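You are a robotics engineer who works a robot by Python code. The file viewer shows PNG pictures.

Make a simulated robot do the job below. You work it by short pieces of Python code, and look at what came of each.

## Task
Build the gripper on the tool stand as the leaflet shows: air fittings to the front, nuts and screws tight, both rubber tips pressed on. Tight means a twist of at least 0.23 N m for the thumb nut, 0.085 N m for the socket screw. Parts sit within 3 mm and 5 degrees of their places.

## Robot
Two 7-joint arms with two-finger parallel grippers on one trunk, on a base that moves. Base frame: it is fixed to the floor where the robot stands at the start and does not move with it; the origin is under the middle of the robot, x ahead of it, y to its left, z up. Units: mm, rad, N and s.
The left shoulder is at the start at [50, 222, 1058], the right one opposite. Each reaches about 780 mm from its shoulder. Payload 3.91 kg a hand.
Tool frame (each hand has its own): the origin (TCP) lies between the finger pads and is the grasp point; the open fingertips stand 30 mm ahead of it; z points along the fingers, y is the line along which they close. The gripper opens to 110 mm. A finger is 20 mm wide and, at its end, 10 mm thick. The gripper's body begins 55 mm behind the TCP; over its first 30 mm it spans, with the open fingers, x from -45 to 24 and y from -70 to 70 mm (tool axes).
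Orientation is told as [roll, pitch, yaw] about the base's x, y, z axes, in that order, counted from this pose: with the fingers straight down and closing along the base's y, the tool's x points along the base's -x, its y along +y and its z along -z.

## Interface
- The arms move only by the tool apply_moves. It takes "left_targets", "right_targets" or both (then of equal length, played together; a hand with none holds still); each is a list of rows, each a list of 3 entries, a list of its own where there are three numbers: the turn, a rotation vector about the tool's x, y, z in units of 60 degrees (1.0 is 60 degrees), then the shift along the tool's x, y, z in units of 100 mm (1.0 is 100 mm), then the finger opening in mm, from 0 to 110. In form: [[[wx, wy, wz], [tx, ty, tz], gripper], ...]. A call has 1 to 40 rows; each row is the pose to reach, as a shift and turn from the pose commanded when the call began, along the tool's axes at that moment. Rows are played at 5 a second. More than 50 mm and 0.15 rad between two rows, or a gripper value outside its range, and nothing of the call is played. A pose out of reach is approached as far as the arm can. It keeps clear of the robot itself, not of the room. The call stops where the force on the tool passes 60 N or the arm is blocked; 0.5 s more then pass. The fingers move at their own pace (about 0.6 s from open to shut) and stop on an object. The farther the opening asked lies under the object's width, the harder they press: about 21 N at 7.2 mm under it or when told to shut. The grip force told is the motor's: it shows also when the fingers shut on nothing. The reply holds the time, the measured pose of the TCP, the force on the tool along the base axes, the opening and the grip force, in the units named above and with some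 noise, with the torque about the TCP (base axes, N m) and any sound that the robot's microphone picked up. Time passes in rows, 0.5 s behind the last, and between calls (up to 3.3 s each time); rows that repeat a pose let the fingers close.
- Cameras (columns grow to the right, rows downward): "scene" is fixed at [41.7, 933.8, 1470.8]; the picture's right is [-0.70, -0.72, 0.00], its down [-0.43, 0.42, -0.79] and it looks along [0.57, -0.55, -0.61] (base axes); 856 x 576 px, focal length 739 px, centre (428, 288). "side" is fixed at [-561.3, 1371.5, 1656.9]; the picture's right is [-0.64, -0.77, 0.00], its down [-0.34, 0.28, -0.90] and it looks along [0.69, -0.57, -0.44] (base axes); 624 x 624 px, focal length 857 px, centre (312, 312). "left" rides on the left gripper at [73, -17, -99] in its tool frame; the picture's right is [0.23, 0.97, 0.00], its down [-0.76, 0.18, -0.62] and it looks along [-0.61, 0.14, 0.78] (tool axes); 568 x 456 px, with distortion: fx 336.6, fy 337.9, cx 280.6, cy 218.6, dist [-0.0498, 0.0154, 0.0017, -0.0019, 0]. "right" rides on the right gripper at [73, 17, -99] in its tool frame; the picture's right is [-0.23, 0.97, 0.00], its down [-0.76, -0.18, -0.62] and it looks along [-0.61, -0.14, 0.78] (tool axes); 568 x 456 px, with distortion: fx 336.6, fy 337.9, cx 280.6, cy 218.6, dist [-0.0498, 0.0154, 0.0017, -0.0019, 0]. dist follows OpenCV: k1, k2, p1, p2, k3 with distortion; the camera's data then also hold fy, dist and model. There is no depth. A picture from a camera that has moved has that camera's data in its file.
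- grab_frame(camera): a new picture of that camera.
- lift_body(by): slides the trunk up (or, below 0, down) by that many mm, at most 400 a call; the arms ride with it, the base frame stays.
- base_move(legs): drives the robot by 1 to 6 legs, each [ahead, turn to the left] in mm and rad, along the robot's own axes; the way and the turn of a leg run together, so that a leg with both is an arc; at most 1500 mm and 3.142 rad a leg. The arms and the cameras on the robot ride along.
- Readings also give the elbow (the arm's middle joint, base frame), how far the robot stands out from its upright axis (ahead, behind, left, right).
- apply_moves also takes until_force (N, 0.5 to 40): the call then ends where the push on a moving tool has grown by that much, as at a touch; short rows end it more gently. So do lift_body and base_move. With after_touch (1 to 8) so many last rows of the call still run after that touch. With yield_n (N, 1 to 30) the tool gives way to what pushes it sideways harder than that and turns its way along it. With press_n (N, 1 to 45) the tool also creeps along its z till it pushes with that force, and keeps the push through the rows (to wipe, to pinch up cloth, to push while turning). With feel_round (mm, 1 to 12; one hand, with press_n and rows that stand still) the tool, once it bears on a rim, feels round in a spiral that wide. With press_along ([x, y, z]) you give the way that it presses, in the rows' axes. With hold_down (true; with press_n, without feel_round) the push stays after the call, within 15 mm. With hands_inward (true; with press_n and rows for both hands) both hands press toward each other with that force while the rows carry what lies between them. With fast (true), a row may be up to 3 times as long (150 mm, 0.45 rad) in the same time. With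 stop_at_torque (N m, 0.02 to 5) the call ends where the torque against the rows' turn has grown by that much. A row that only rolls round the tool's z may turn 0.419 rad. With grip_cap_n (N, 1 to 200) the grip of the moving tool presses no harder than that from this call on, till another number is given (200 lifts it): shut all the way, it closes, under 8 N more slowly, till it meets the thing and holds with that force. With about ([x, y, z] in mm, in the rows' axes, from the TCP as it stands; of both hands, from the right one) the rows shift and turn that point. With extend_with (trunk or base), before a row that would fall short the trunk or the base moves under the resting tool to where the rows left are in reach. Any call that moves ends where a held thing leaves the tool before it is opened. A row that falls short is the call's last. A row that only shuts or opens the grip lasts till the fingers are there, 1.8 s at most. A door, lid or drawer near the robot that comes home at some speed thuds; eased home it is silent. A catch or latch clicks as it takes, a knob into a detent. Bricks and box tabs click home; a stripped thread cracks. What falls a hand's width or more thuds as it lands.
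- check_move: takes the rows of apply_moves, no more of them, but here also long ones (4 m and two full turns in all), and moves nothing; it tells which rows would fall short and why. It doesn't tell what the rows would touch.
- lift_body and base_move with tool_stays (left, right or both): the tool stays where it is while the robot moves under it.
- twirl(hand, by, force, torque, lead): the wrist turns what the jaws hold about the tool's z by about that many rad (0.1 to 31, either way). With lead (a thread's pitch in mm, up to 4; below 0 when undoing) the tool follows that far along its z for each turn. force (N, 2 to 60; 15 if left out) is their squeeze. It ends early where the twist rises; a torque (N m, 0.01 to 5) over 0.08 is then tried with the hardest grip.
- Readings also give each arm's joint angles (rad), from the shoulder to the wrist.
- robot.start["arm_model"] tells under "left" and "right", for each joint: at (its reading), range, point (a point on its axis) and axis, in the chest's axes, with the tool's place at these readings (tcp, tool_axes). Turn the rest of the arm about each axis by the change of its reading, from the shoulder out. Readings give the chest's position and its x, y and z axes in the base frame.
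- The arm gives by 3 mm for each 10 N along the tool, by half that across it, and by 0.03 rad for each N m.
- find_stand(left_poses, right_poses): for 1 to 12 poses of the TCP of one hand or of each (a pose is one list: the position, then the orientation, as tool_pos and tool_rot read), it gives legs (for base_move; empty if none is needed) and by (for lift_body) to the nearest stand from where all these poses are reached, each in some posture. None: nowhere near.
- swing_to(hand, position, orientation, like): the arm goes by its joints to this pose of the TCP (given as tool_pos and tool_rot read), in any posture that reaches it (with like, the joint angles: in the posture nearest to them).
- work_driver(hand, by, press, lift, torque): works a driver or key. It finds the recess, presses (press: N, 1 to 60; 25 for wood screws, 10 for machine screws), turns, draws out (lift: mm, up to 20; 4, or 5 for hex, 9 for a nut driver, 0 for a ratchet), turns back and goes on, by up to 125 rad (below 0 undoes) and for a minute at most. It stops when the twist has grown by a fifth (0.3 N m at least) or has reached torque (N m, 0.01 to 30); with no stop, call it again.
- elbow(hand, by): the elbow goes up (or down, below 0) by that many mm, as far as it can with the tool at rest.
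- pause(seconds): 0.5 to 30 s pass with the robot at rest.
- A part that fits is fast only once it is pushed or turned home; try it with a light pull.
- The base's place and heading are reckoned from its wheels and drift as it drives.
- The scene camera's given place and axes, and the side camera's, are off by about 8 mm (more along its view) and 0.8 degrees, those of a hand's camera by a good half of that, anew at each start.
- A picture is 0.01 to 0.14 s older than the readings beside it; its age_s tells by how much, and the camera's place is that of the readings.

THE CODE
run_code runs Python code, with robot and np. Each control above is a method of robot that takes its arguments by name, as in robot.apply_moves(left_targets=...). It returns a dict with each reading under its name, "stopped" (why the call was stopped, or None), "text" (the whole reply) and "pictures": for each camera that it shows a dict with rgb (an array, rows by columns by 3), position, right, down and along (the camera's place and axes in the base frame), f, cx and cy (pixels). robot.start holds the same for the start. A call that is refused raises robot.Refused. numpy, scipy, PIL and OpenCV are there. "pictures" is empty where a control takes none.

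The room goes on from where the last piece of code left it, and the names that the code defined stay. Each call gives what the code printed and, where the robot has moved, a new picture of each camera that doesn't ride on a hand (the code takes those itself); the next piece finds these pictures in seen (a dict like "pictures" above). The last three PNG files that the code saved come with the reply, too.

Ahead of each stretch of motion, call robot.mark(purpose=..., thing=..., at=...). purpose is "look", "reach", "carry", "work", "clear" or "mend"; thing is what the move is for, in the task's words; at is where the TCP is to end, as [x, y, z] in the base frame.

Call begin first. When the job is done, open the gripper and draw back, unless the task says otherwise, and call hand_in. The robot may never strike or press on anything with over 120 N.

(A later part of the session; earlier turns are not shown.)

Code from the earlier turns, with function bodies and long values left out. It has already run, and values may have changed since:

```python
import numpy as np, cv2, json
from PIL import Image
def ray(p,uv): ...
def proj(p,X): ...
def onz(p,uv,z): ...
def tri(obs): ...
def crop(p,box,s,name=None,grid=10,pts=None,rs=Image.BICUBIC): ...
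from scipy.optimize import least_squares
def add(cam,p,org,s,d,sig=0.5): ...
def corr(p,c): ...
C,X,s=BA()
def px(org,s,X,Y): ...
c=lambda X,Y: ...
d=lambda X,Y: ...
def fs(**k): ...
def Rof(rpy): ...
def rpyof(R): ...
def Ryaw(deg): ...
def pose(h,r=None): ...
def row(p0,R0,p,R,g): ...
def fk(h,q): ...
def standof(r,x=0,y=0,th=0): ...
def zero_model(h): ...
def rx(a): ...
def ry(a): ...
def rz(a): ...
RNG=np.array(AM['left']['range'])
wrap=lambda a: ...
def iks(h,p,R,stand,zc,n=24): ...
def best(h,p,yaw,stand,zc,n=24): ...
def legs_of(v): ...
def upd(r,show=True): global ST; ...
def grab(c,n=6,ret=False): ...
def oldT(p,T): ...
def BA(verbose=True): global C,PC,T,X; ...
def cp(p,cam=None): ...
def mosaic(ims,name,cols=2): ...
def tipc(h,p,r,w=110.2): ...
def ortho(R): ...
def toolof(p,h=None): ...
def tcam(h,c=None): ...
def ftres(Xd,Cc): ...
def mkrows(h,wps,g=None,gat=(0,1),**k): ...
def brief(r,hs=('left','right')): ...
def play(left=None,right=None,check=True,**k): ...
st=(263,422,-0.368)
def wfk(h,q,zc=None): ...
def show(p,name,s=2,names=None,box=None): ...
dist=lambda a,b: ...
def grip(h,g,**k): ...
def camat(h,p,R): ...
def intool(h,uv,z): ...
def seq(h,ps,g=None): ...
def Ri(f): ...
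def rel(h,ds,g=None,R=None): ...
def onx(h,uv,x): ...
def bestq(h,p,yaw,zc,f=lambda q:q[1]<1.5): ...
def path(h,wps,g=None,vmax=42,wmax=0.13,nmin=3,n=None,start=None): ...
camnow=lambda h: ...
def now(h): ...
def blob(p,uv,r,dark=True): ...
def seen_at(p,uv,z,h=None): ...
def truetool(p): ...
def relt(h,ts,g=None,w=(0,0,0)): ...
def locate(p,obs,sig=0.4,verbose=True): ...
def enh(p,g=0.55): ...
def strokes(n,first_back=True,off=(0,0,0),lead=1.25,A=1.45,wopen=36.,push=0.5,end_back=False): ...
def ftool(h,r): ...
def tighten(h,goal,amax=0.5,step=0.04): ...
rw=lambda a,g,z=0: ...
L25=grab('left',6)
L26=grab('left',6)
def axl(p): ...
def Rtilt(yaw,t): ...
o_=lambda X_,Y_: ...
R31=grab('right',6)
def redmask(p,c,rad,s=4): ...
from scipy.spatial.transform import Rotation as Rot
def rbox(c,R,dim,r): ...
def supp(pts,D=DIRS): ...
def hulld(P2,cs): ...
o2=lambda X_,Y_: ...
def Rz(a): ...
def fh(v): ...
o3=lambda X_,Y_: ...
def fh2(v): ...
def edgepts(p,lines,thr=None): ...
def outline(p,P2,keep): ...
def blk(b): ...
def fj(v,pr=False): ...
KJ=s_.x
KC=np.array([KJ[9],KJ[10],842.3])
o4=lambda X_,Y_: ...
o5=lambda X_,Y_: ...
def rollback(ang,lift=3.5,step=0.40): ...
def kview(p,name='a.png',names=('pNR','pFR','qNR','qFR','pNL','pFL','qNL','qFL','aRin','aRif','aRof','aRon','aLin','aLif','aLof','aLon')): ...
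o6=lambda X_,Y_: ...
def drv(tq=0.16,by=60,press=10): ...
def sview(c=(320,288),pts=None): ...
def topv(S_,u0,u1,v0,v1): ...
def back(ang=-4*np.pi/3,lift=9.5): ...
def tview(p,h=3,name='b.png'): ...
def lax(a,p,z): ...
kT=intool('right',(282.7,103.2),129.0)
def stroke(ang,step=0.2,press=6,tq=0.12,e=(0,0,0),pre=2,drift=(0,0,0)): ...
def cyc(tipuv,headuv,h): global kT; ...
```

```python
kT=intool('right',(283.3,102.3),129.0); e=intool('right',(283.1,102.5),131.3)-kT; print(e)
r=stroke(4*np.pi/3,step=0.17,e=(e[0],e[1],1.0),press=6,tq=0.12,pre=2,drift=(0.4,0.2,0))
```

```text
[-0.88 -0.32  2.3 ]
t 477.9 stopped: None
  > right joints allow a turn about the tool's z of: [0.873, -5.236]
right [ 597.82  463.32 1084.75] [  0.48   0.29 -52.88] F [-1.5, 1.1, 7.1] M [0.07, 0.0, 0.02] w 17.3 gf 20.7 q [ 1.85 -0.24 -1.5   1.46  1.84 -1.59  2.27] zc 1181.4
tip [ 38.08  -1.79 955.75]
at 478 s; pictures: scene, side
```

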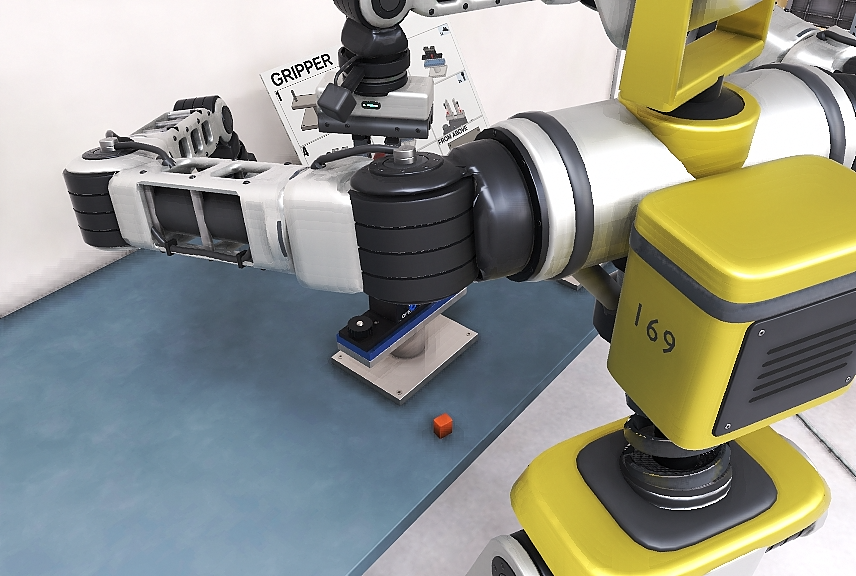

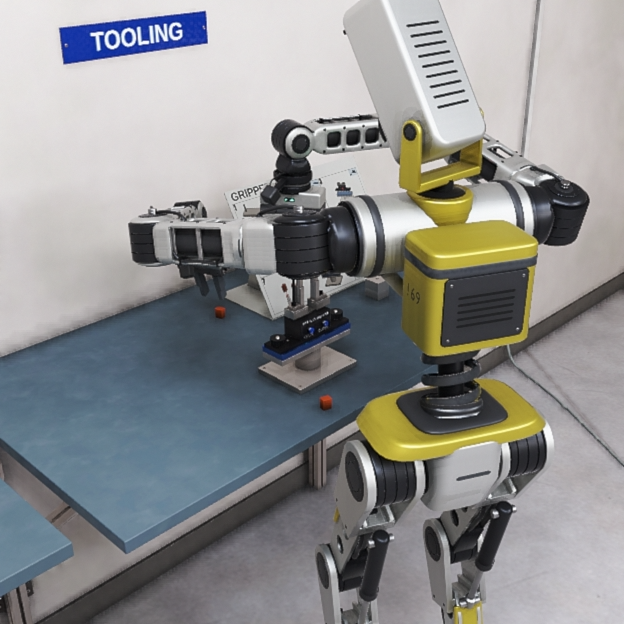

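```python
r=back(lift=9); p=grab('right',16); tview(p); S_=sview(); print(S_['rgb'][297:308,291:295].astype(float).mean(2).round(0).astype(int).T)
```

```text
t 481.2 stopped: None
  > right joints allow a turn about the tool's z of: [5.236, -1.047]
right [ 602.43  461.04 1091.28] [  -0.25    0.31 -172.5 ] F [-0.3, 0.4, -1.7] M [0.01, -0.01, -0.01] w 17.3 gf 21.5 q [ 1.74 -0.26 -1.4   1.44  1.71 -1.72 -1.91] zc 1185.5
tip [ 36.86  -0.78 962.27]
[[187 182 172 139 128  71  47  52  61  93 104]
 [ 94  99 111  93  97  42  11   7  19  59  79]
 [ 16  20  34  33  48  19  14  13  18  48  72]
 [ 18  17  15  25  47  19  18  14  13  54  98]]
at 481 s; pictures: scene, side, b.png, c.png
```

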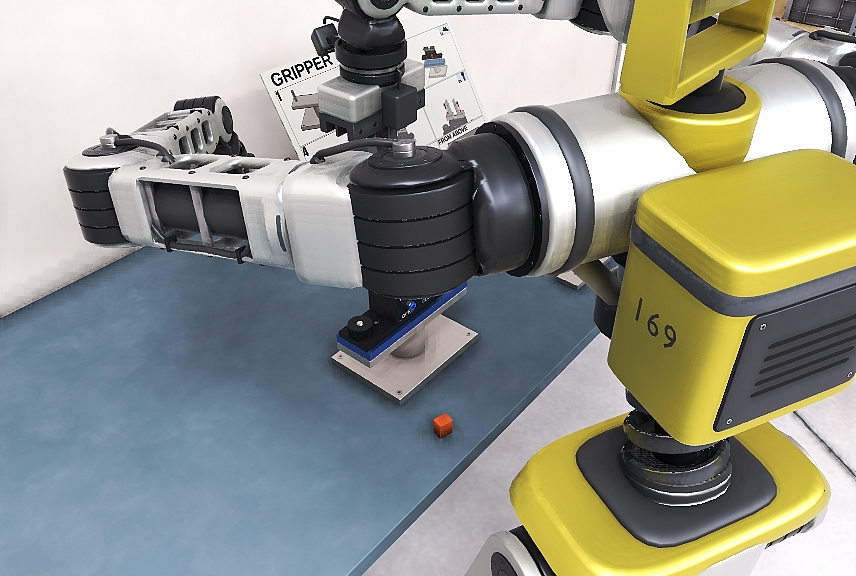

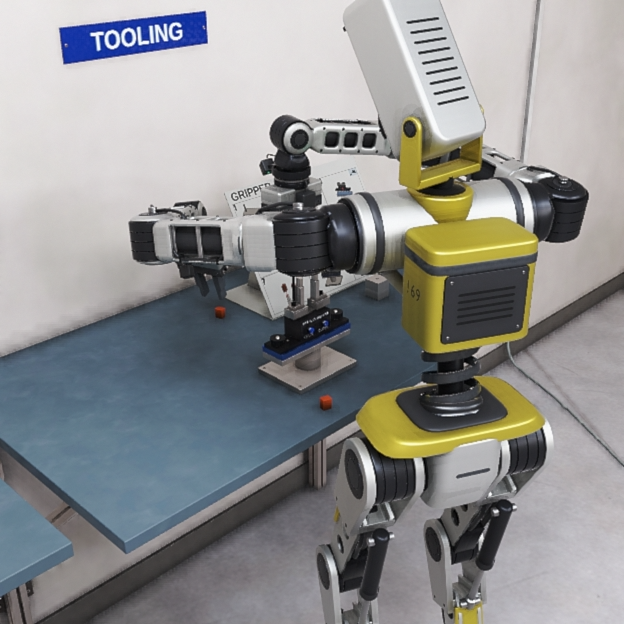

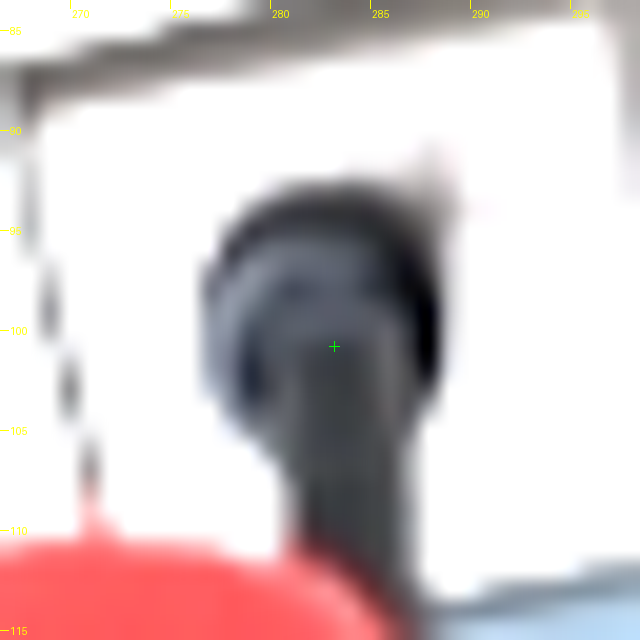

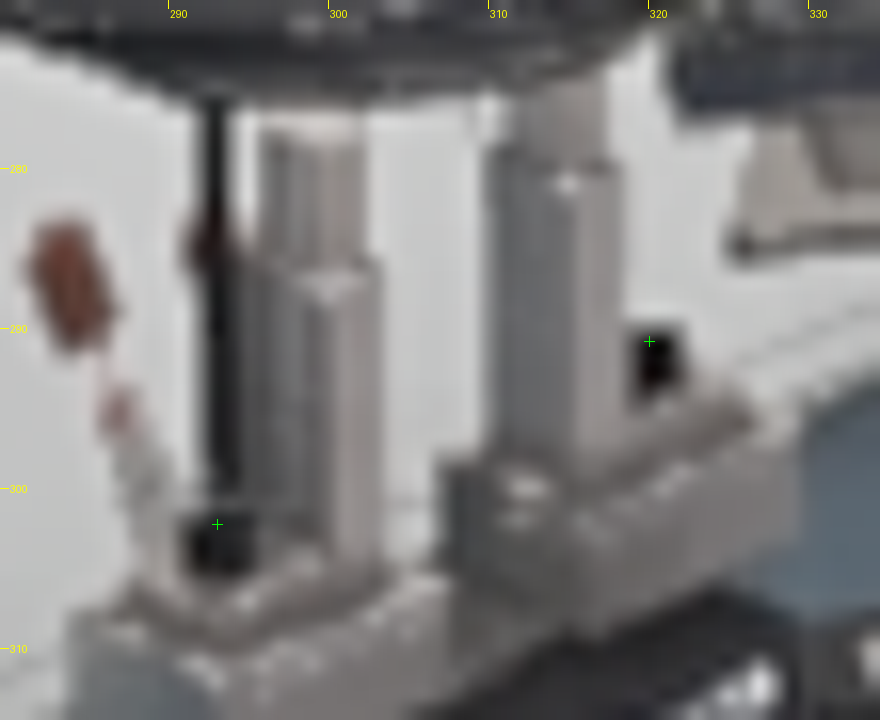

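```python
kT=intool('right',(283.5,102.9),129.0); e=intool('right',(282.6,101.0),133.2)-kT; print(e)
r=stroke(4*np.pi/3,step=0.15,e=(e[0],e[1],2.0),press=6,tq=0.12,pre=3,drift=(0.4,0.2,0))
```

```text
[ 0.02 -0.58  4.2 ]
t 485.8 stopped: stopped in row 13 (right hand): the torque grew by the amount asked; the commanded pose is now the measured one
  > right joints allow a turn about the tool's z of: [4.014, -2.269]
  > stopped in row 13 (right hand): the torque grew by the amount asked; the commanded pose is now the measured one
right [ 600.64  458.9  1083.63] [ -0.69  -0.07 117.2 ] F [0.5, -0.1, 0.1] M [-0.05, 0.01, 0.02] w 17.3 gf 20.7 q [ 1.74 -0.24 -1.42  1.48  1.72 -1.69 -0.68] zc 1185.4
tip [ 37.61  -0.71 954.65]
at 486 s; pictures: scene, side
```

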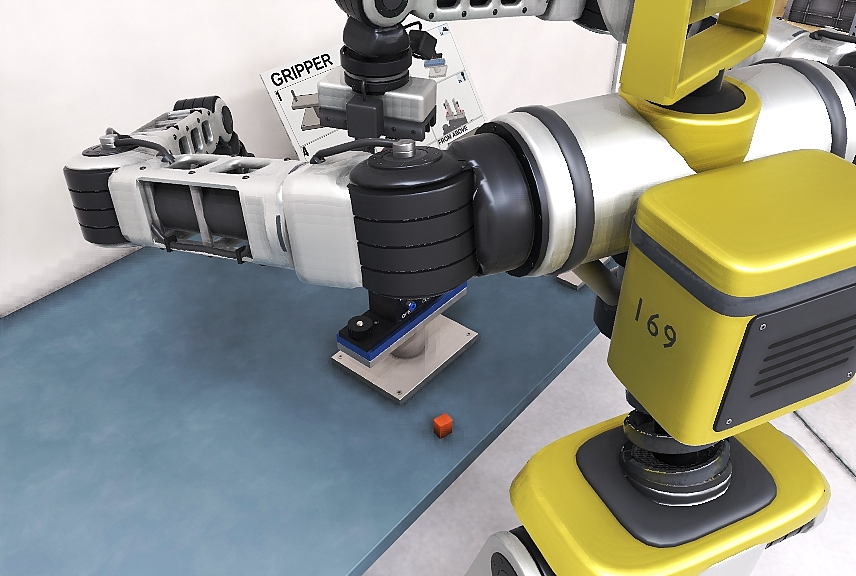

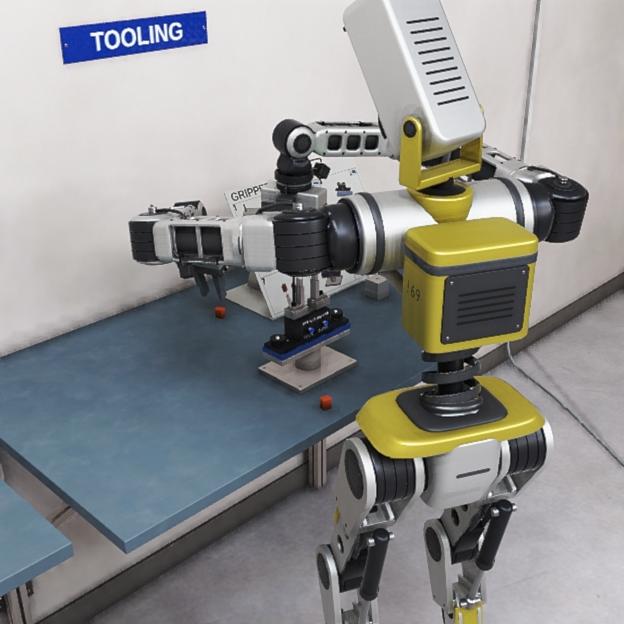

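```python
r=stroke(0.43,step=0.06,tq=0.25,press=7,pre=1)
```

```text
t 489.1 stopped: None
  > right joints allow a turn about the tool's z of: [3.316, -2.618]
right [ 599.37  458.92 1084.1 ] [-0.87 -0.33 93.09] F [0.9, 0.9, 7.5] M [-0.15, -0.05, 0.18] w 17.3 gf 20.5 q [ 1.75 -0.24 -1.43  1.48  1.72 -1.68 -0.25] zc 1185.5
tip [ 37.86  -0.24 955.13]
at 489 s; pictures: scene, side
```

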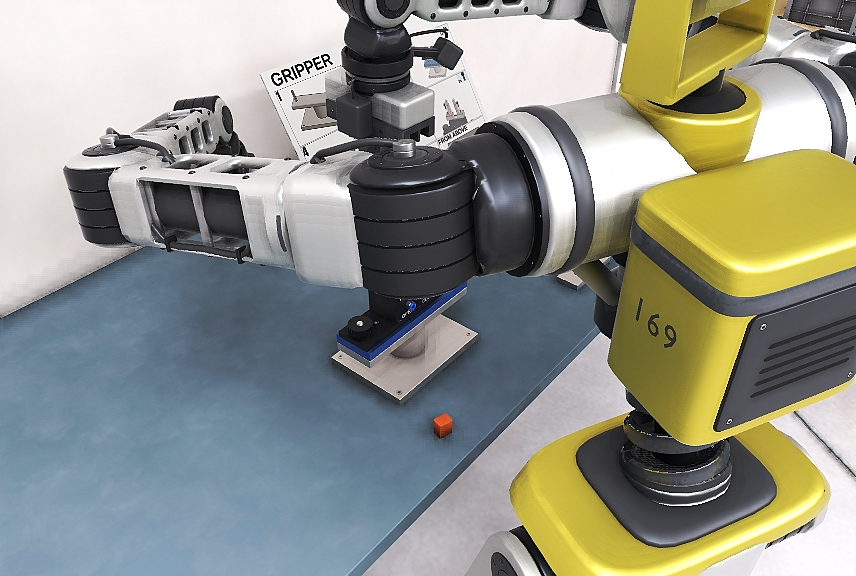

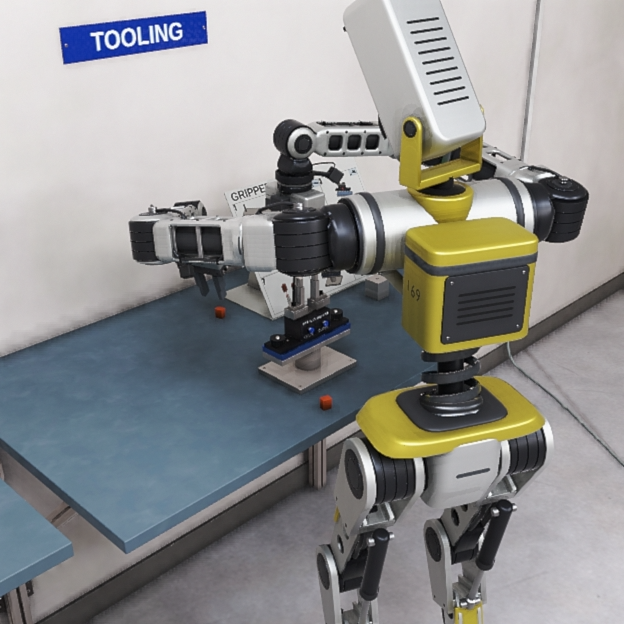

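```python
p0,R0=now('right')
R1_=R0@Rot.from_rotvec([0,0,-0.05]).as_matrix(); p1=p0-R0[:,2]*16
Rk2=Ryaw(95.2)@Rot.from_euler('y',1.05,degrees=True).as_matrix()
tips=[(lax(38,16,976),Ryaw(95.5)),(lax(15,48,980),Ryaw(95.4)),(np.array([735,190,945]),Rk2),(np.array([766,86,880]),Rk2),(KC+[0,0,13],Rk2)]
_,ps=path('right',[(t-R@kT,R) for t,R in tips],vmax=36,start=(p1,R1_))
rows_=[rw(-0.05,0,-2),rw(-0.05,0,-8),rw(-0.05,0,-16)]+[row(p0,R0,p,R,0) for p,R in ps]
print(len(rows_),[axl(p+R@kT).round(0).tolist() for p,R in ps[:6]])
```

```text
20 [[39.0, 9.0, 974.0], [29.0, 35.0, 979.0], [2.0, 56.0, 980.0], [-30.0, 69.0, 978.0], [-63.0, 78.0, 975.0], [-97.0, 85.0, 971.0]]
at 489 s; pictures: none, as the robot has not moved
```

```python
robot.mark(purpose='carry',thing='hex key',at=[float(v) for v in ps[-1][0]])
r=play(right=rows_)
R60=grab('right',16); crop(R60,(220,40,340,150),8,'a.png',10); tview(R60,13); S60=sview()
```

```text
t 493.6 stopped: None
  > right joints allow a turn about the tool's z of: [4.363, -1.571]
right [764.89  76.49 979.74] [ 0.45  1.2  94.91] F [-0.8, 0.0, -0.1] M [0.01, 0.04, 0.01] w 17.3 gf 21.2 q [ 1.54  0.26 -1.58  0.85  1.55 -1.55 -1.44] zc 1187.2
at 494 s; pictures: scene, side, a.png, b.png, c.png
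```

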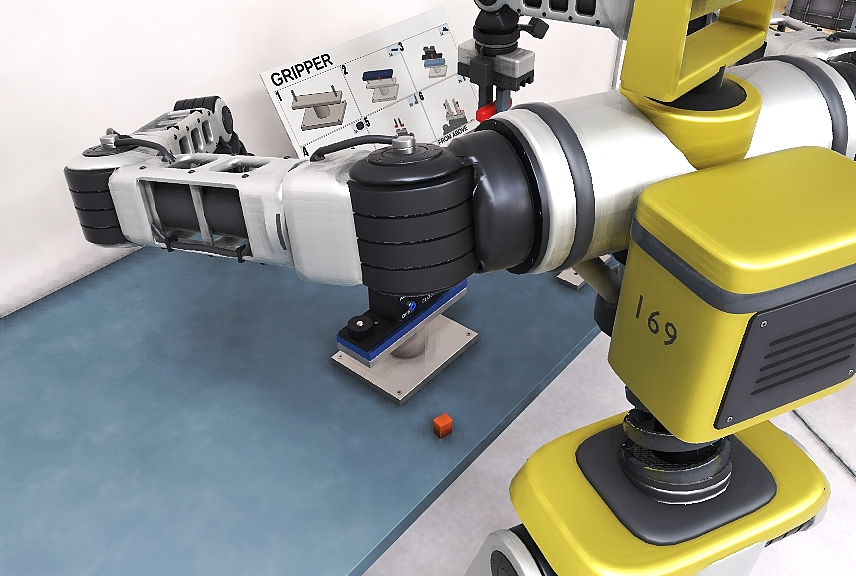

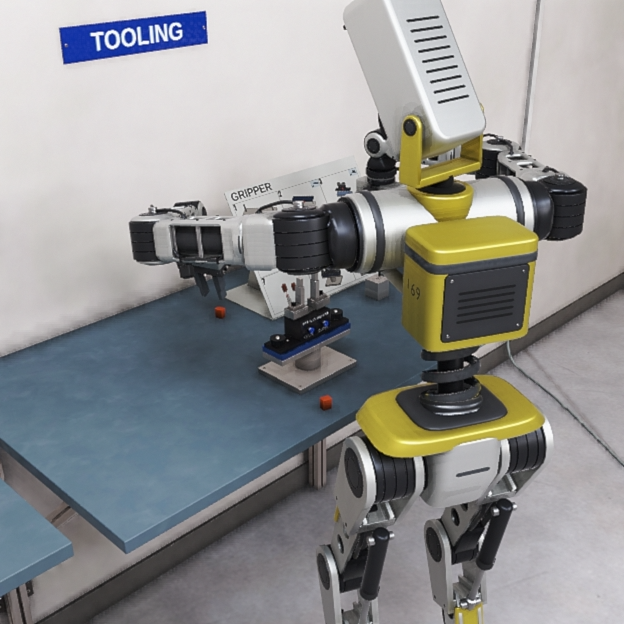

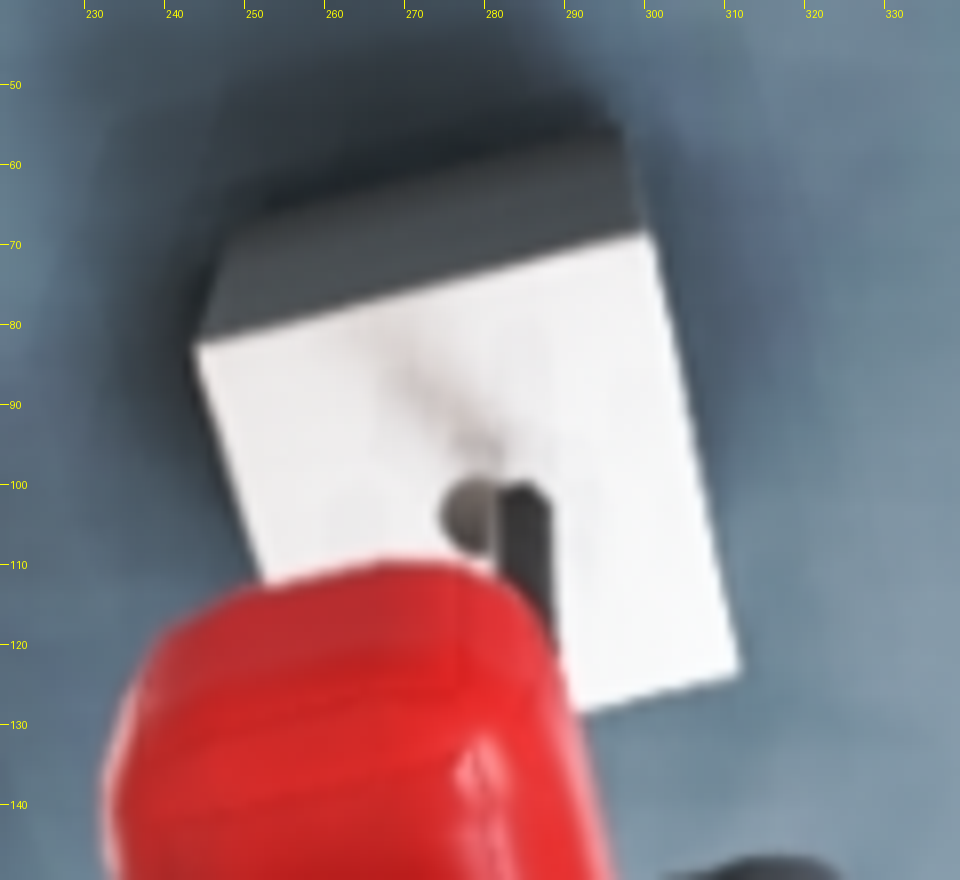

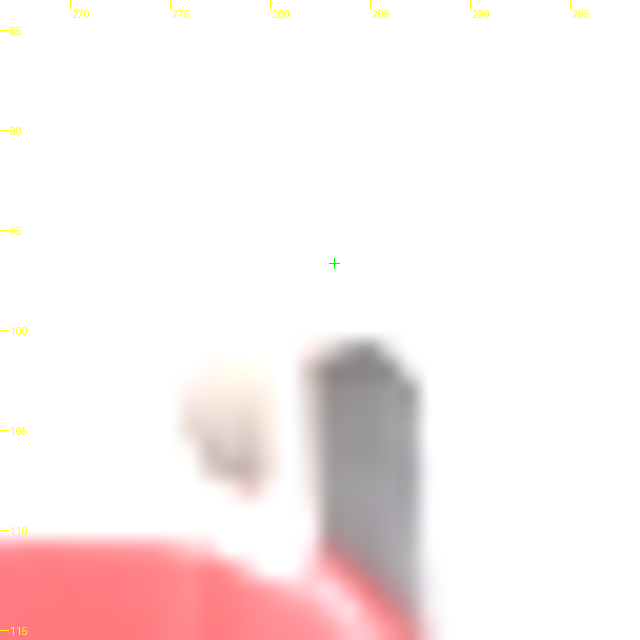

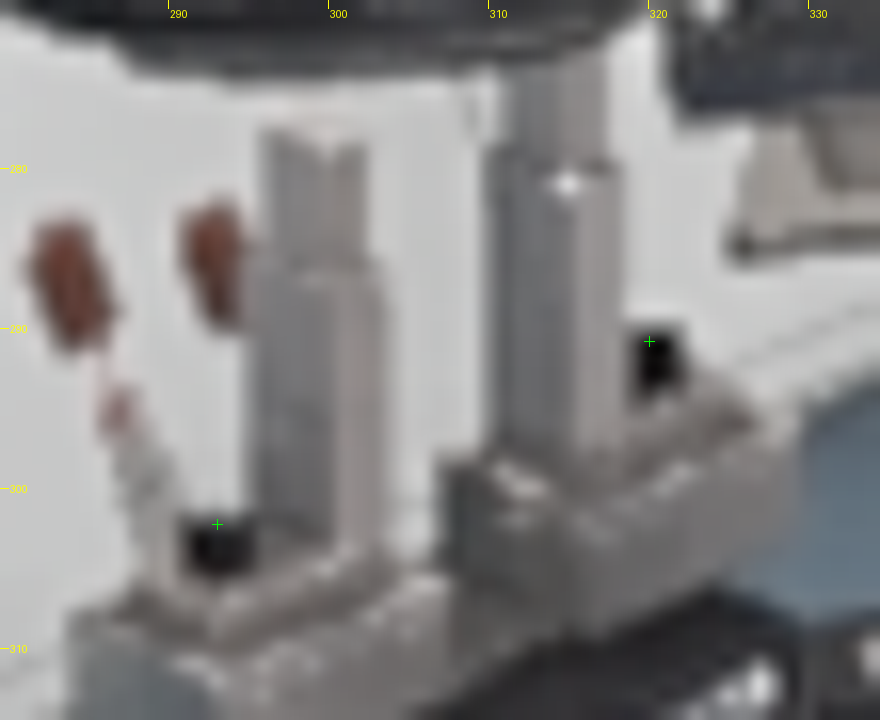

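```python
B=blk(KJ[9:12]); o7=lambda X_,Y_:px((220,40),8,X_,Y_)
pt60,Rt60=locate(R60,[(B['kNR'],o7(652,230)),(B['kFR'],o7(193,345)),(B['kNL'],o7(741,673))])
kT=intool('right',(284.5,102.8),129.0)
hole=onz(cp(R60),o7(479,515),842.3); print(hole,KC,kT,pt60+Rt60@kT)
e=Rt60.T@(hole-pt60)-kT; print(e)
r=play(right=relt('right',[(e[0]*.6,e[1]*.6,(e[2]-4)*.5),(e[0],e[1],e[2]-4),(e[0],e[1],e[2]-4)],g=0))
R61=grab('right',12); crop(R61,(260,80,310,125),16,'a.png',5,pts=[np.ravel(proj(tcam('right'),kT+[0,0,4]))])
```

```text
resid [-0.1 -0.2  0.2  0.1 -0.   0.2] corr [0.81 0.6  0.16] [-0.5   0.52  0.19]
[767.55  79.1  842.3 ] [767.7   79.11 842.3 ] [ -2.84   0.63 129.  ] [763.63  76.3  850.34]
[-2.61 -4.21  7.95]
t 494.2 stopped: None
  > right joints allow a turn about the tool's z of: [4.363, -1.571]
right [768.46  79.72 976.32] [ 0.48  1.21 94.98] F [-0.7, -0.1, 0.3] M [0.0, 0.01, -0.01] w 17.3 gf 20.9 q [ 1.54  0.24 -1.58  0.82  1.54 -1.55 -1.45] zc 1187.2
at 494 s; pictures: scene, side, a.png
```

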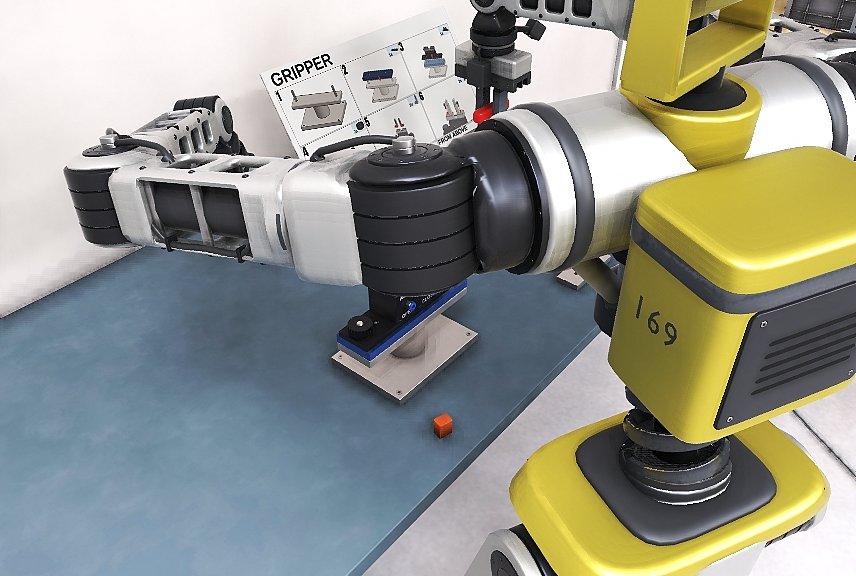

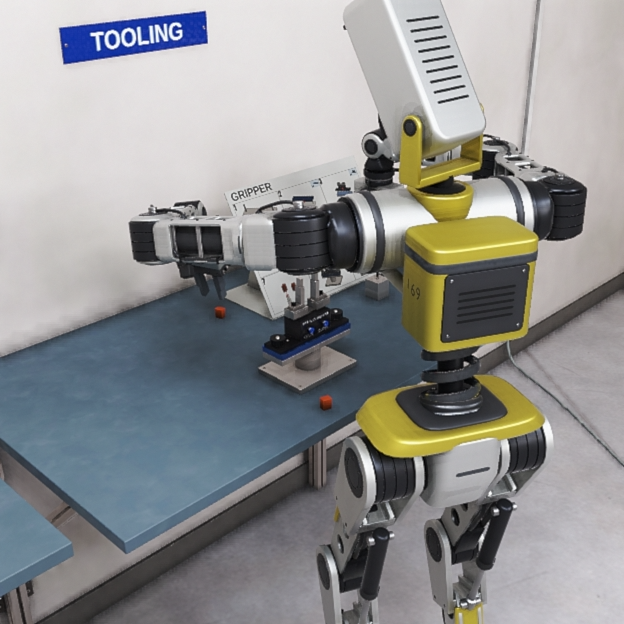

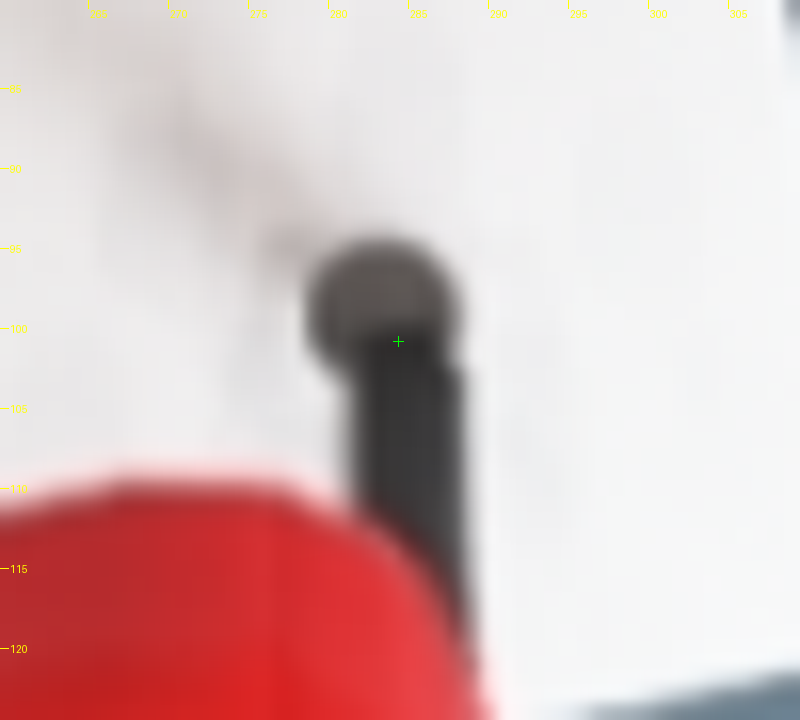

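```python
e=intool('right',(283.4,99.1),133.3)-kT; print(e)
p0,R0=now('right'); dn=R0.T@np.array([0,0,-1.]); e0=np.array([e[0]-dn[0]*4.3,e[1]-dn[1]*4.3,0])
zs=[0.7,2,4,6,9]+list(np.arange(13,46,4.5))+[47,49,51,53]
robot.mark(purpose='carry',thing='hex key',at=[768.6,78.2,927.5])
r=play(right=relt('right',[e0+dn*z for z in zs],g=0),until_force=5)
```

```text
[ 1.24 -0.42  4.3 ]
t 498.2 stopped: stopped in row 17 (right hand): the force on the tool changed by as much as was asked; the commanded pose now lies on the row's line, as far along as the tool got
  > right joints allow a turn about the tool's z of: [4.363, -1.396]
  > stopped in row 17 (right hand): the force on the tool changed by as much as was asked; the commanded pose now lies on the row's line, as far along as the tool got
right [769.64  78.72 927.18] [ 0.58  1.15 94.93] F [-1.2, -0.2, -0.2] M [-0.03, 0.06, 0.02] w 17.3 gf 21.1 q [ 1.45  0.22 -1.58  0.76  1.5  -1.47 -1.47] zc 1187.2
at 498 s; pictures: scene, side
```

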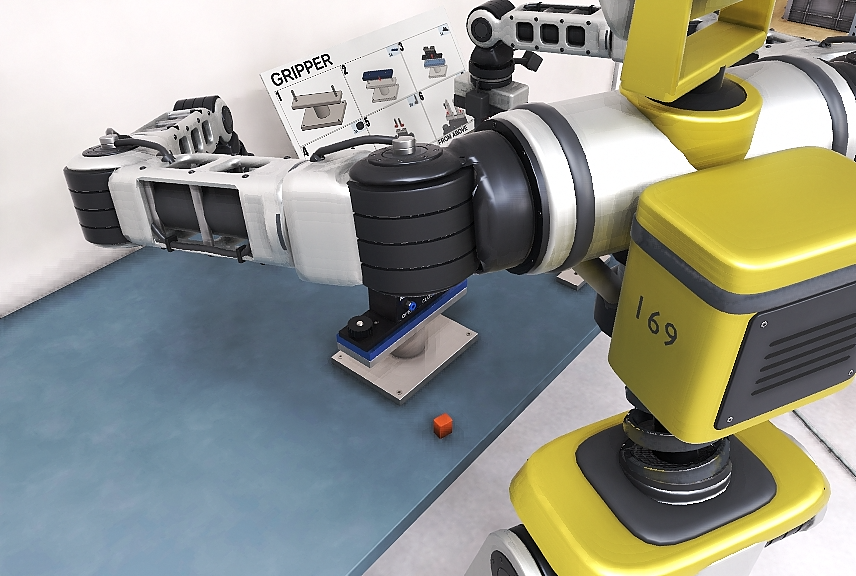

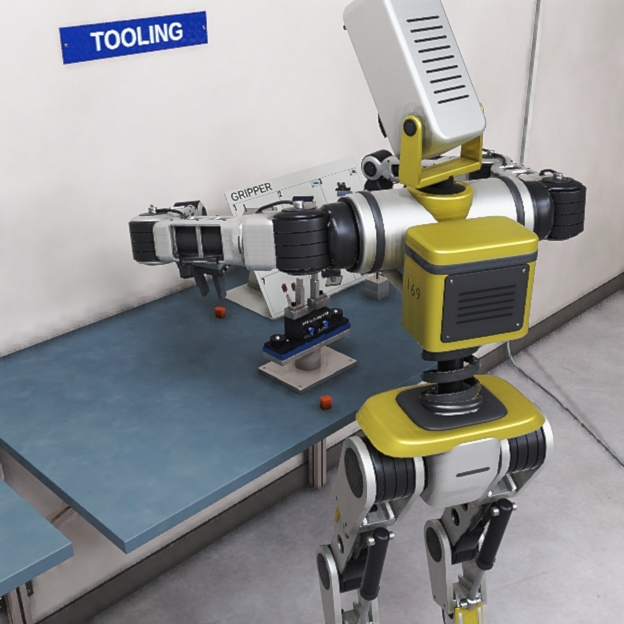

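```python
SC=grab('scene',16); SD=grab('side',16)
def findviews(c,minred=8):
    out=[]
    for k,v in list(globals().items()):
        if isinstance(v,dict) and 'rgb' in v and 'cam' in v and k not in('q','p_','p','S_') and v['cam'] in('left','right'):
            try: u=np.ravel(proj(cp(v),c))
            except Exception as ex: continue
            H,W=v['rgb'].shape[:2]
            if 12<u[0]<W-12 and 12<u[1]<H-12 and (c-np.array(v['position']))@np.array(v['along'])>0:
                a=v['rgb'][int(u[1])-3:int(u[1])+4,int(u[0])-3:int(u[0])+4].astype(int)
                red=((a[...,0]>a[...,1]*1.6)&(a[...,0]>60)).sum()
                if red>35: out.append((k,round(float(np.linalg.norm(c-np.array(v['position']))))))
    return sorted(out,key=lambda t:t[1])
t1c=np.array([X['t1'][0],X['t1'][1],808.5]); fv=findviews(t1c); print(fv)
ims=[]
for p,rad in [(SC,20),(SD,14)]+[(globals()[k],30) for k,_ in fv[:4]]:
    u=np.ravel(proj(cp(p),t1c)).astype(int); im=crop(p,(u[0]-rad,u[1]-rad,u[0]+rad,u[1]+rad),10,None,0).resize((400,400),Image.BICUBIC); ims.append(im)
im=Image.new('RGB',(1200,800))
for i,m in enumerate(ims): im.paste(m,(400*(i%3),400*(i//3)))
im.save('a.png')
```

```text
[('L26', 241), ('L25', 276), ('R31', 315), ('R12', 326), ('R30', 326), ('R29', 330), ('R18', 333), ('R17', 344), ('R28', 349), ('R24', 354), ('R23', 366), ('R32', 370), ('R25', 381), ('R22', 385), ('R16', 389), ('R6', 397), ('R51', 433), ('R55', 436), ('R57', 436), ('R53', 437), ('R52', 440), ('R37', 443), ('R38', 443), ('R42', 450), ('R36', 454), ('L0', 505)]
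at 498 s; pictures: a.png
```

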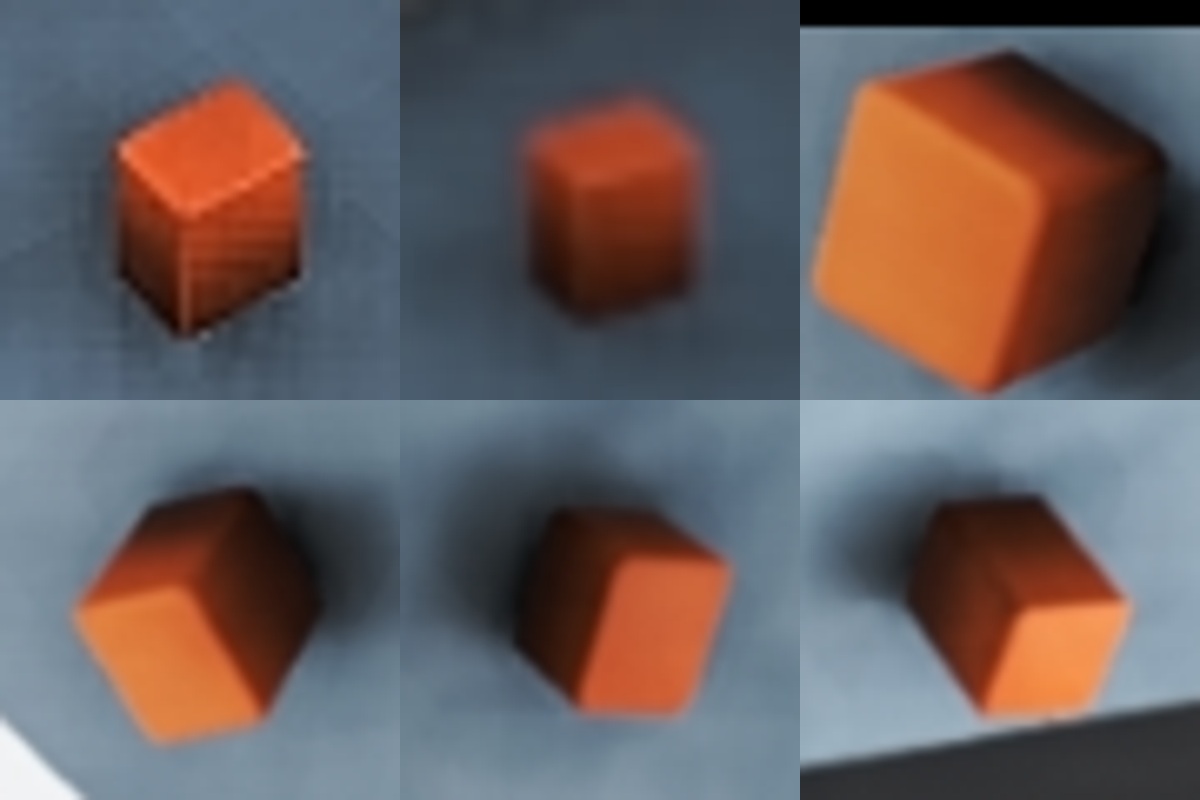

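```python
def corners(p,rad,off,pts,z=819.4):
    u=np.ravel(proj(cp(p),t1c)).astype(int); s=400/(2*rad)
    P=np.array([onz(cp(p),((x-off[0])/s+u[0]-rad-0.5,(y-off[1])/s+u[1]-rad-0.5),z) for x,y in pts])
    a=(P[1]-P[0]+P[2]-P[3])/2; b=(P[3]-P[0]+P[2]-P[1])/2
    print(P.mean(0).round(1),np.linalg.norm(a).round(1),np.degrees(np.arctan2(a[1],a[0])).round(1),np.linalg.norm(b).round(1),np.degrees(np.arctan2(b[1],b[0])).round(1))
corners(SC,20,(0,0),[(115,150),(238,77),(308,153),(187,219)])
corners(L26,30,(800,0),[(861,82),(1045,186),(988,400),(808,293)])
corners(L25,30,(0,400),[(72,609),(157,747),(268,720),(186,582)])
corners(R31,30,(400,400),[(620,558),(575,714),(688,717),(734,563)])
for h in('left','right'): print([np.round(j['range'],2).tolist() for j in robot.start['arm_model'][h]['joints']] if 'joints' in robot.start['arm_model'][h] else robot.start['arm_model'][h].keys())
```

```text
[471.1 491.6 819.4] 18.0 -98.2 13.9 170.7
[471.1 490.3 819.4] 13.8 -7.5 18.0 -98.6
[471.5 491.2 819.4] 18.4 -99.6 13.8 -8.1
[470.2 492.4 819.4] 18.4 81.7 13.9 170.8
dict_keys(['at', 'range', 'point', 'axis', 'slides', 'tcp', 'tool_axes'])
dict_keys(['at', 'range', 'point', 'axis', 'slides', 'tcp', 'tool_axes'])
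at 498 s; pictures: none, as the robot has not moved
```

```python
print(RNG.round(2).tolist(),st)
T1=np.array([471.2,491.2,819.4])
def best(h,p,R,zc):
    o=[t for t in iks(h,p,R,st,zc,80) if t[1][5]<0 and t[1][1]<1.6 and t[2][2]>950]
    return max(o,key=lambda t:t[0]) if o else None
for h in('right','left'):
  for yaw in(-8.7,171.3,81.3,-98.7):
    for t in(-25,0,25):
      R=Rtilt(yaw,t); p=T1+[0,0,-7]-R[:,2]*20
      s=''
      for zc in(1150,1187,1235):
        b=best(h,p,R,zc); s+=' | '+('%.2f '%b[0] if b else ' none ')
      b=best(h,p,R,1187)
      if b and b[0]>0: print(h,yaw,t,s,b[1].round(2),b[2].round(0))
```

```text
[[-1.15, 2.97], [-0.4, 2.57], [-2.57, 2.57], [0.03, 2.51], [-2.86, 2.86], [-2.01, 2.01], [-3.0, 3.0]] (263, 422, -0.368)
Traceback (most recent call last):
  File "code159", line 9, in <module>
    R=Rtilt(yaw,t); p=T1+[0,0,-7]-R[:,2]*20
  File "code82", line 2, in Rtilt
    def Rtilt(yaw,t): return Ryaw(yaw)@ry(rad(-t))
                             ~~~~^^^^^
  File "code8", line 6, in Ryaw
    def Ryaw(deg): return Rof([0,0,rad(deg)])
                                   ~~~^^^^^
TypeError: 'int' object is not callable
at 498 s; pictures: none, as the robot has not moved
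```

```python
rad=np.radians
for h in('right','left'):
  for yaw in(-8.7,171.3,81.3,-98.7):
    for t in(-25,0,25):
      R=Rtilt(yaw,t); p=T1+[0,0,-7]-R[:,2]*20
      s=''
      for zc in(1150,1187,1235):
        b=best(h,p,R,zc); s+=' | '+('%.2f '%b[0] if b else ' none ')
      b=best(h,p,R,1187)
      if b and b[0]>0: print(h,yaw,t,s,b[1].round(2),b[2].round(0))
```

```text
right -8.7 -25  | 0.15  | 0.15  | 0.15  [ 0.82 -0.25 -1.55  1.42  1.25 -1.71  1.46] [457. 208. 994.]
right -8.7 0  | 0.15  | 0.18  | 0.21  [ 0.69 -0.22 -1.61  1.71  0.73 -1.82  1.62] [430. 211. 967.]
right -8.7 25  | 0.07  | 0.12  | 0.24  [ 0.67 -0.25 -1.87  1.82  0.29 -1.89  1.8 ] [423. 222. 961.]
right 171.3 -25  | 0.07  | 0.12  | 0.24  [ 0.67 -0.25 -1.87  1.82  0.29 -1.89 -1.35] [423. 222. 961.]
right 171.3 0  | 0.15  | 0.18  | 0.21  [ 0.69 -0.22 -1.61  1.71  0.73 -1.82 -1.52] [430. 211. 967.]
right 171.3 25  | 0.15  | 0.15  | 0.15  [ 0.82 -0.25 -1.55  1.42  1.25 -1.71 -1.68] [457. 208. 994.]
right 81.3 0  | 0.15  | 0.18  | 0.21  [ 0.69 -0.22 -1.61  1.71  0.73 -1.82  0.05] [430. 211. 967.]
right 81.3 25  | 0.45  | 0.49  | 0.51  [ 0.7   0.08 -1.61  1.96  0.71 -1.34  0.02] [406. 123. 958.]
right -98.7 -25  | 0.32  | 0.32  | 0.31  [ 1.28 -0.08 -2.06  1.96  0.9  -0.88 -2.65] [ 506.  134. 1094.]
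right -98.7 0  | 0.12  | 0.11  | 0.14  [ 1.09 -0.29 -1.87  1.71  1.09 -1.5  -2.84] [ 495.  205. 1051.]
left -8.7 -25  | 0.16  | 0.24  | 0.38  [ 1.51  0.69 -2.31  2.27  1.47 -0.92  1.7 ] [ 676.  691. 1158.]
left -8.7 0  |  none  | 0.00  | 0.14  [ 1.57  0.41 -2.5   2.51  0.75 -1.08  2.54] [ 687.  611. 1171.]
left 171.3 0  |  none  | 0.00  | 0.14  [ 1.57  0.41 -2.5   2.51  0.75 -1.08 -0.6 ] [ 687.  611. 1171.]
left 171.3 25  | 0.16  | 0.24  | 0.38  [ 1.51  0.69 -2.31  2.27  1.47 -0.92 -1.44] [ 676.  691. 1158.]
left 81.3 0  |  none  | 0.00  | 0.14  [ 1.57  0.41 -2.5   2.51  0.75 -1.08 -2.17] [ 687.  611. 1171.]
left 81.3 25  | 0.17  | 0.25  | 0.38  [ 1.48  0.13 -2.31  2.26  1.33 -1.36 -2.31] [ 673.  528. 1148.]
left -98.7 -25  | 0.17  | 0.25  | 0.38  [ 1.48  0.13 -2.31  2.26  1.33 -1.36  0.83] [ 673.  528. 1148.]
left -98.7 0  |  none  | 0.00  | 0.14  [ 1.57  0.41 -2.5   2.51  0.75 -1.08  0.97] [ 687.  611. 1171.]
at 498 s; pictures: none, as the robot has not moved
```

```python
L40=grab('left',16)
t2c=np.array([X['t2'][0],X['t2'][1],808.5]); u=np.ravel(proj(cp(L40),t2c)).astype(int); print(u,now('left')[0],np.degrees(rpyof(now('left')[1])))
Image.fromarray(L40['rgb']).resize((1136,912),Image.BICUBIC).save('a.png')
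O40=(int(u[0])-40,int(u[1])-45); crop(L40,(O40[0],O40[1],O40[0]+80,O40[1]+85),11,'b.png',10)
```

```text
[289 122] [898.27 455.   891.66] [ -0.22 -19.68 -65.83]
at 498 s; pictures: a.png, b.png
```

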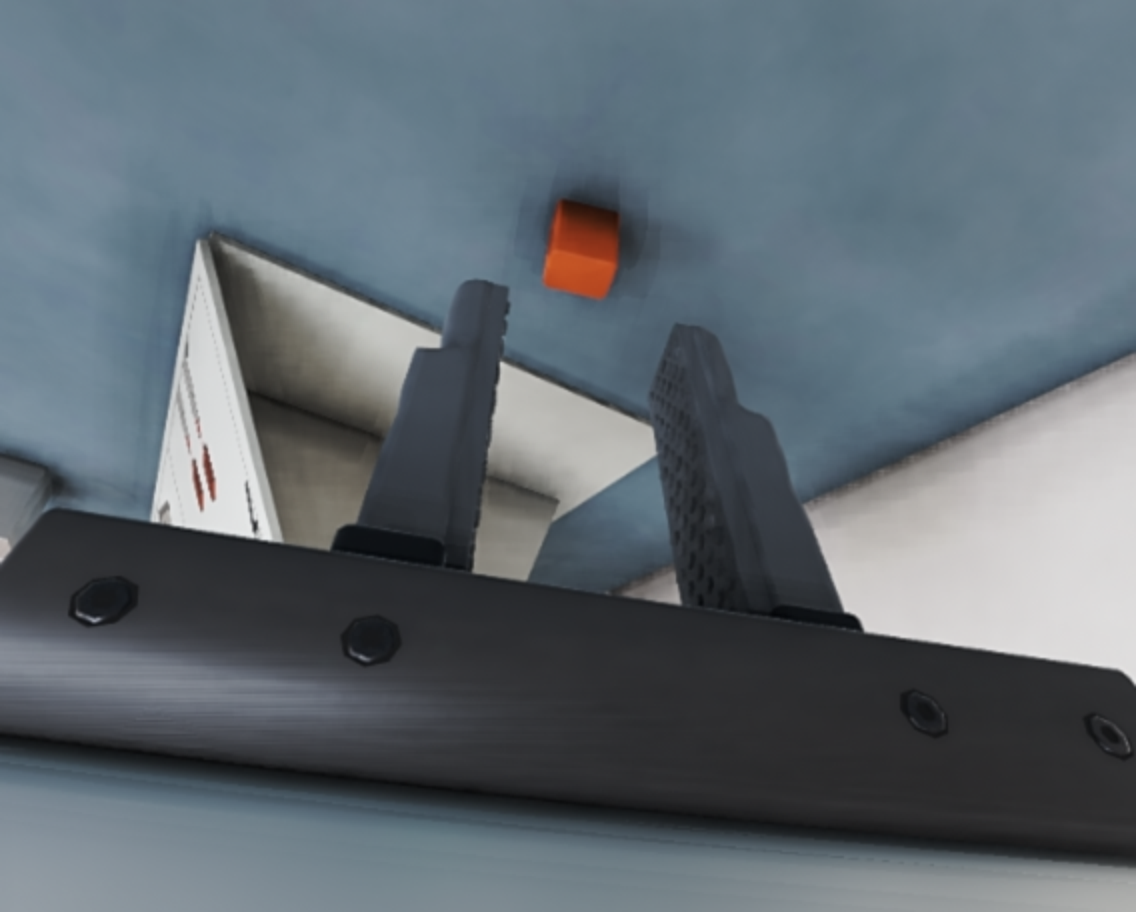

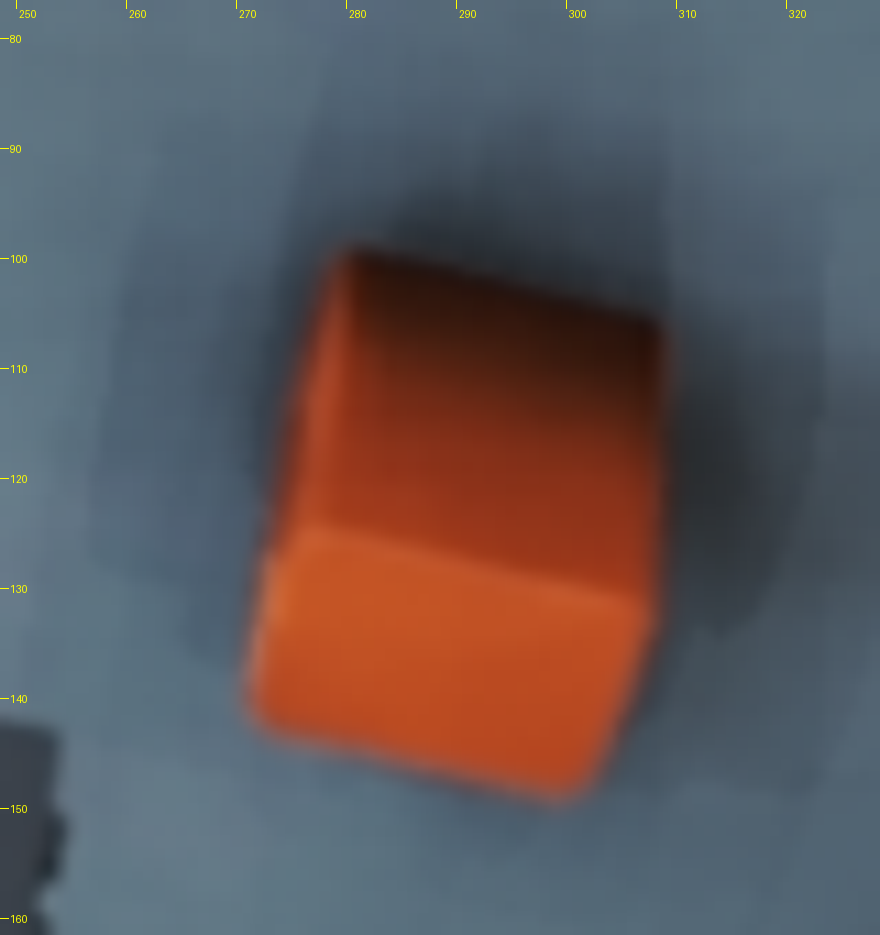

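```python
TD=np.array([18.3,13.7,22.0])
def tipfit(p,obs,c0,a0,z=None):
    """obs: list of ((sx,sy,sz) signs: long, short, up), uv"""
    q=cp(p)
    def f(v):
        R=Rz(v[3]); P=np.array([v[:3]+R@(np.array(s)*TD/2) for s,_ in obs])
        return np.r_[((np.atleast_2d(proj(q,P))-np.array([u for _,u in obs]))/0.5).ravel(),(v[2]-c0[2])/1.0]
    s_=least_squares(f,np.r_[c0,a0]); print('fit',s_.x.round(2),'res',(s_.fun*0.5).round(1)); return s_.x
o8=lambda X_,Y_:px(O40,11,X_,Y_)
v2=tipfit(L40,[((-1,1,1),o8(283,518)),((1,1,1),o8(662,607)),((1,-1,1),o8(578,810)),((-1,-1,1),o8(240,728)),((-1,1,-1),o8(335,240)),((1,1,-1),o8(668,320))],np.array([913.1,425.9,808.4]),24.3)
ptL,RtL=truetool(L40); print(ptL)
Rg2=Rtilt(v2[3]-90,20); pg2=v2[:3]+[0,0,5]-Rg2[:,2]*23; print(pg2)
Lrows=mkrows('left',[(pg2-Rg2[:,2]*25,Rg2),(pg2,Rg2)],g=34,vmax=14,start=(ptL,RtL))
p0,R0=now('right'); p1=p0+[0,0,20]
_,ps=path('right',[((769,79,990),95),((700,110,1010),85),((540,230,990),50),((478,380,950),15),((471.2,485,905),-6),((471.2,491.2,885),-8.7)],vmax=42,start=(p1,R0))
Rrows=relt('right',[(0,0,0)],g=36)+[row(p0,R0,p0+[0,0,6],R0,36),row(p0,R0,p1,R0,36)]+[row(p0,R0,p,R,34) for p,R in ps]
print(len(Lrows),len(Rrows),[p.round(0).tolist() for p,R in ps[:5]])
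print(robot.check_move(left_targets=Lrows+[Lrows[-1]]*(len(Rrows)-len(Lrows)),right_targets=Rrows)['text'][:600])
```

```text
fit [913.28 425.89 809.12  23.79] res [ 0.8  1.  -0.7  0.5  0.2 -0.9 -0.2 -0.4 -0.3 -0.3  0.2 -0.1  0.4]
[898.73 455.5  891.92]
[910.11 433.09 835.73]
8 22 [[770.0, 79.0, 962.0], [765.0, 81.0, 995.0], [729.0, 96.0, 1007.0], [692.0, 115.0, 1010.0], [656.0, 135.0, 1008.0]]
right hand would fall short: row 19, 20, 21, 22 (row 19: the arm would meet the robot's body; short by 20.0 mm and 0.052 rad; the last pose is in reach with the trunk moved by -50.0 mm; with extend_with the robot looks for a place from which the rows are in reach)
at 498 s; pictures: scene, side
```

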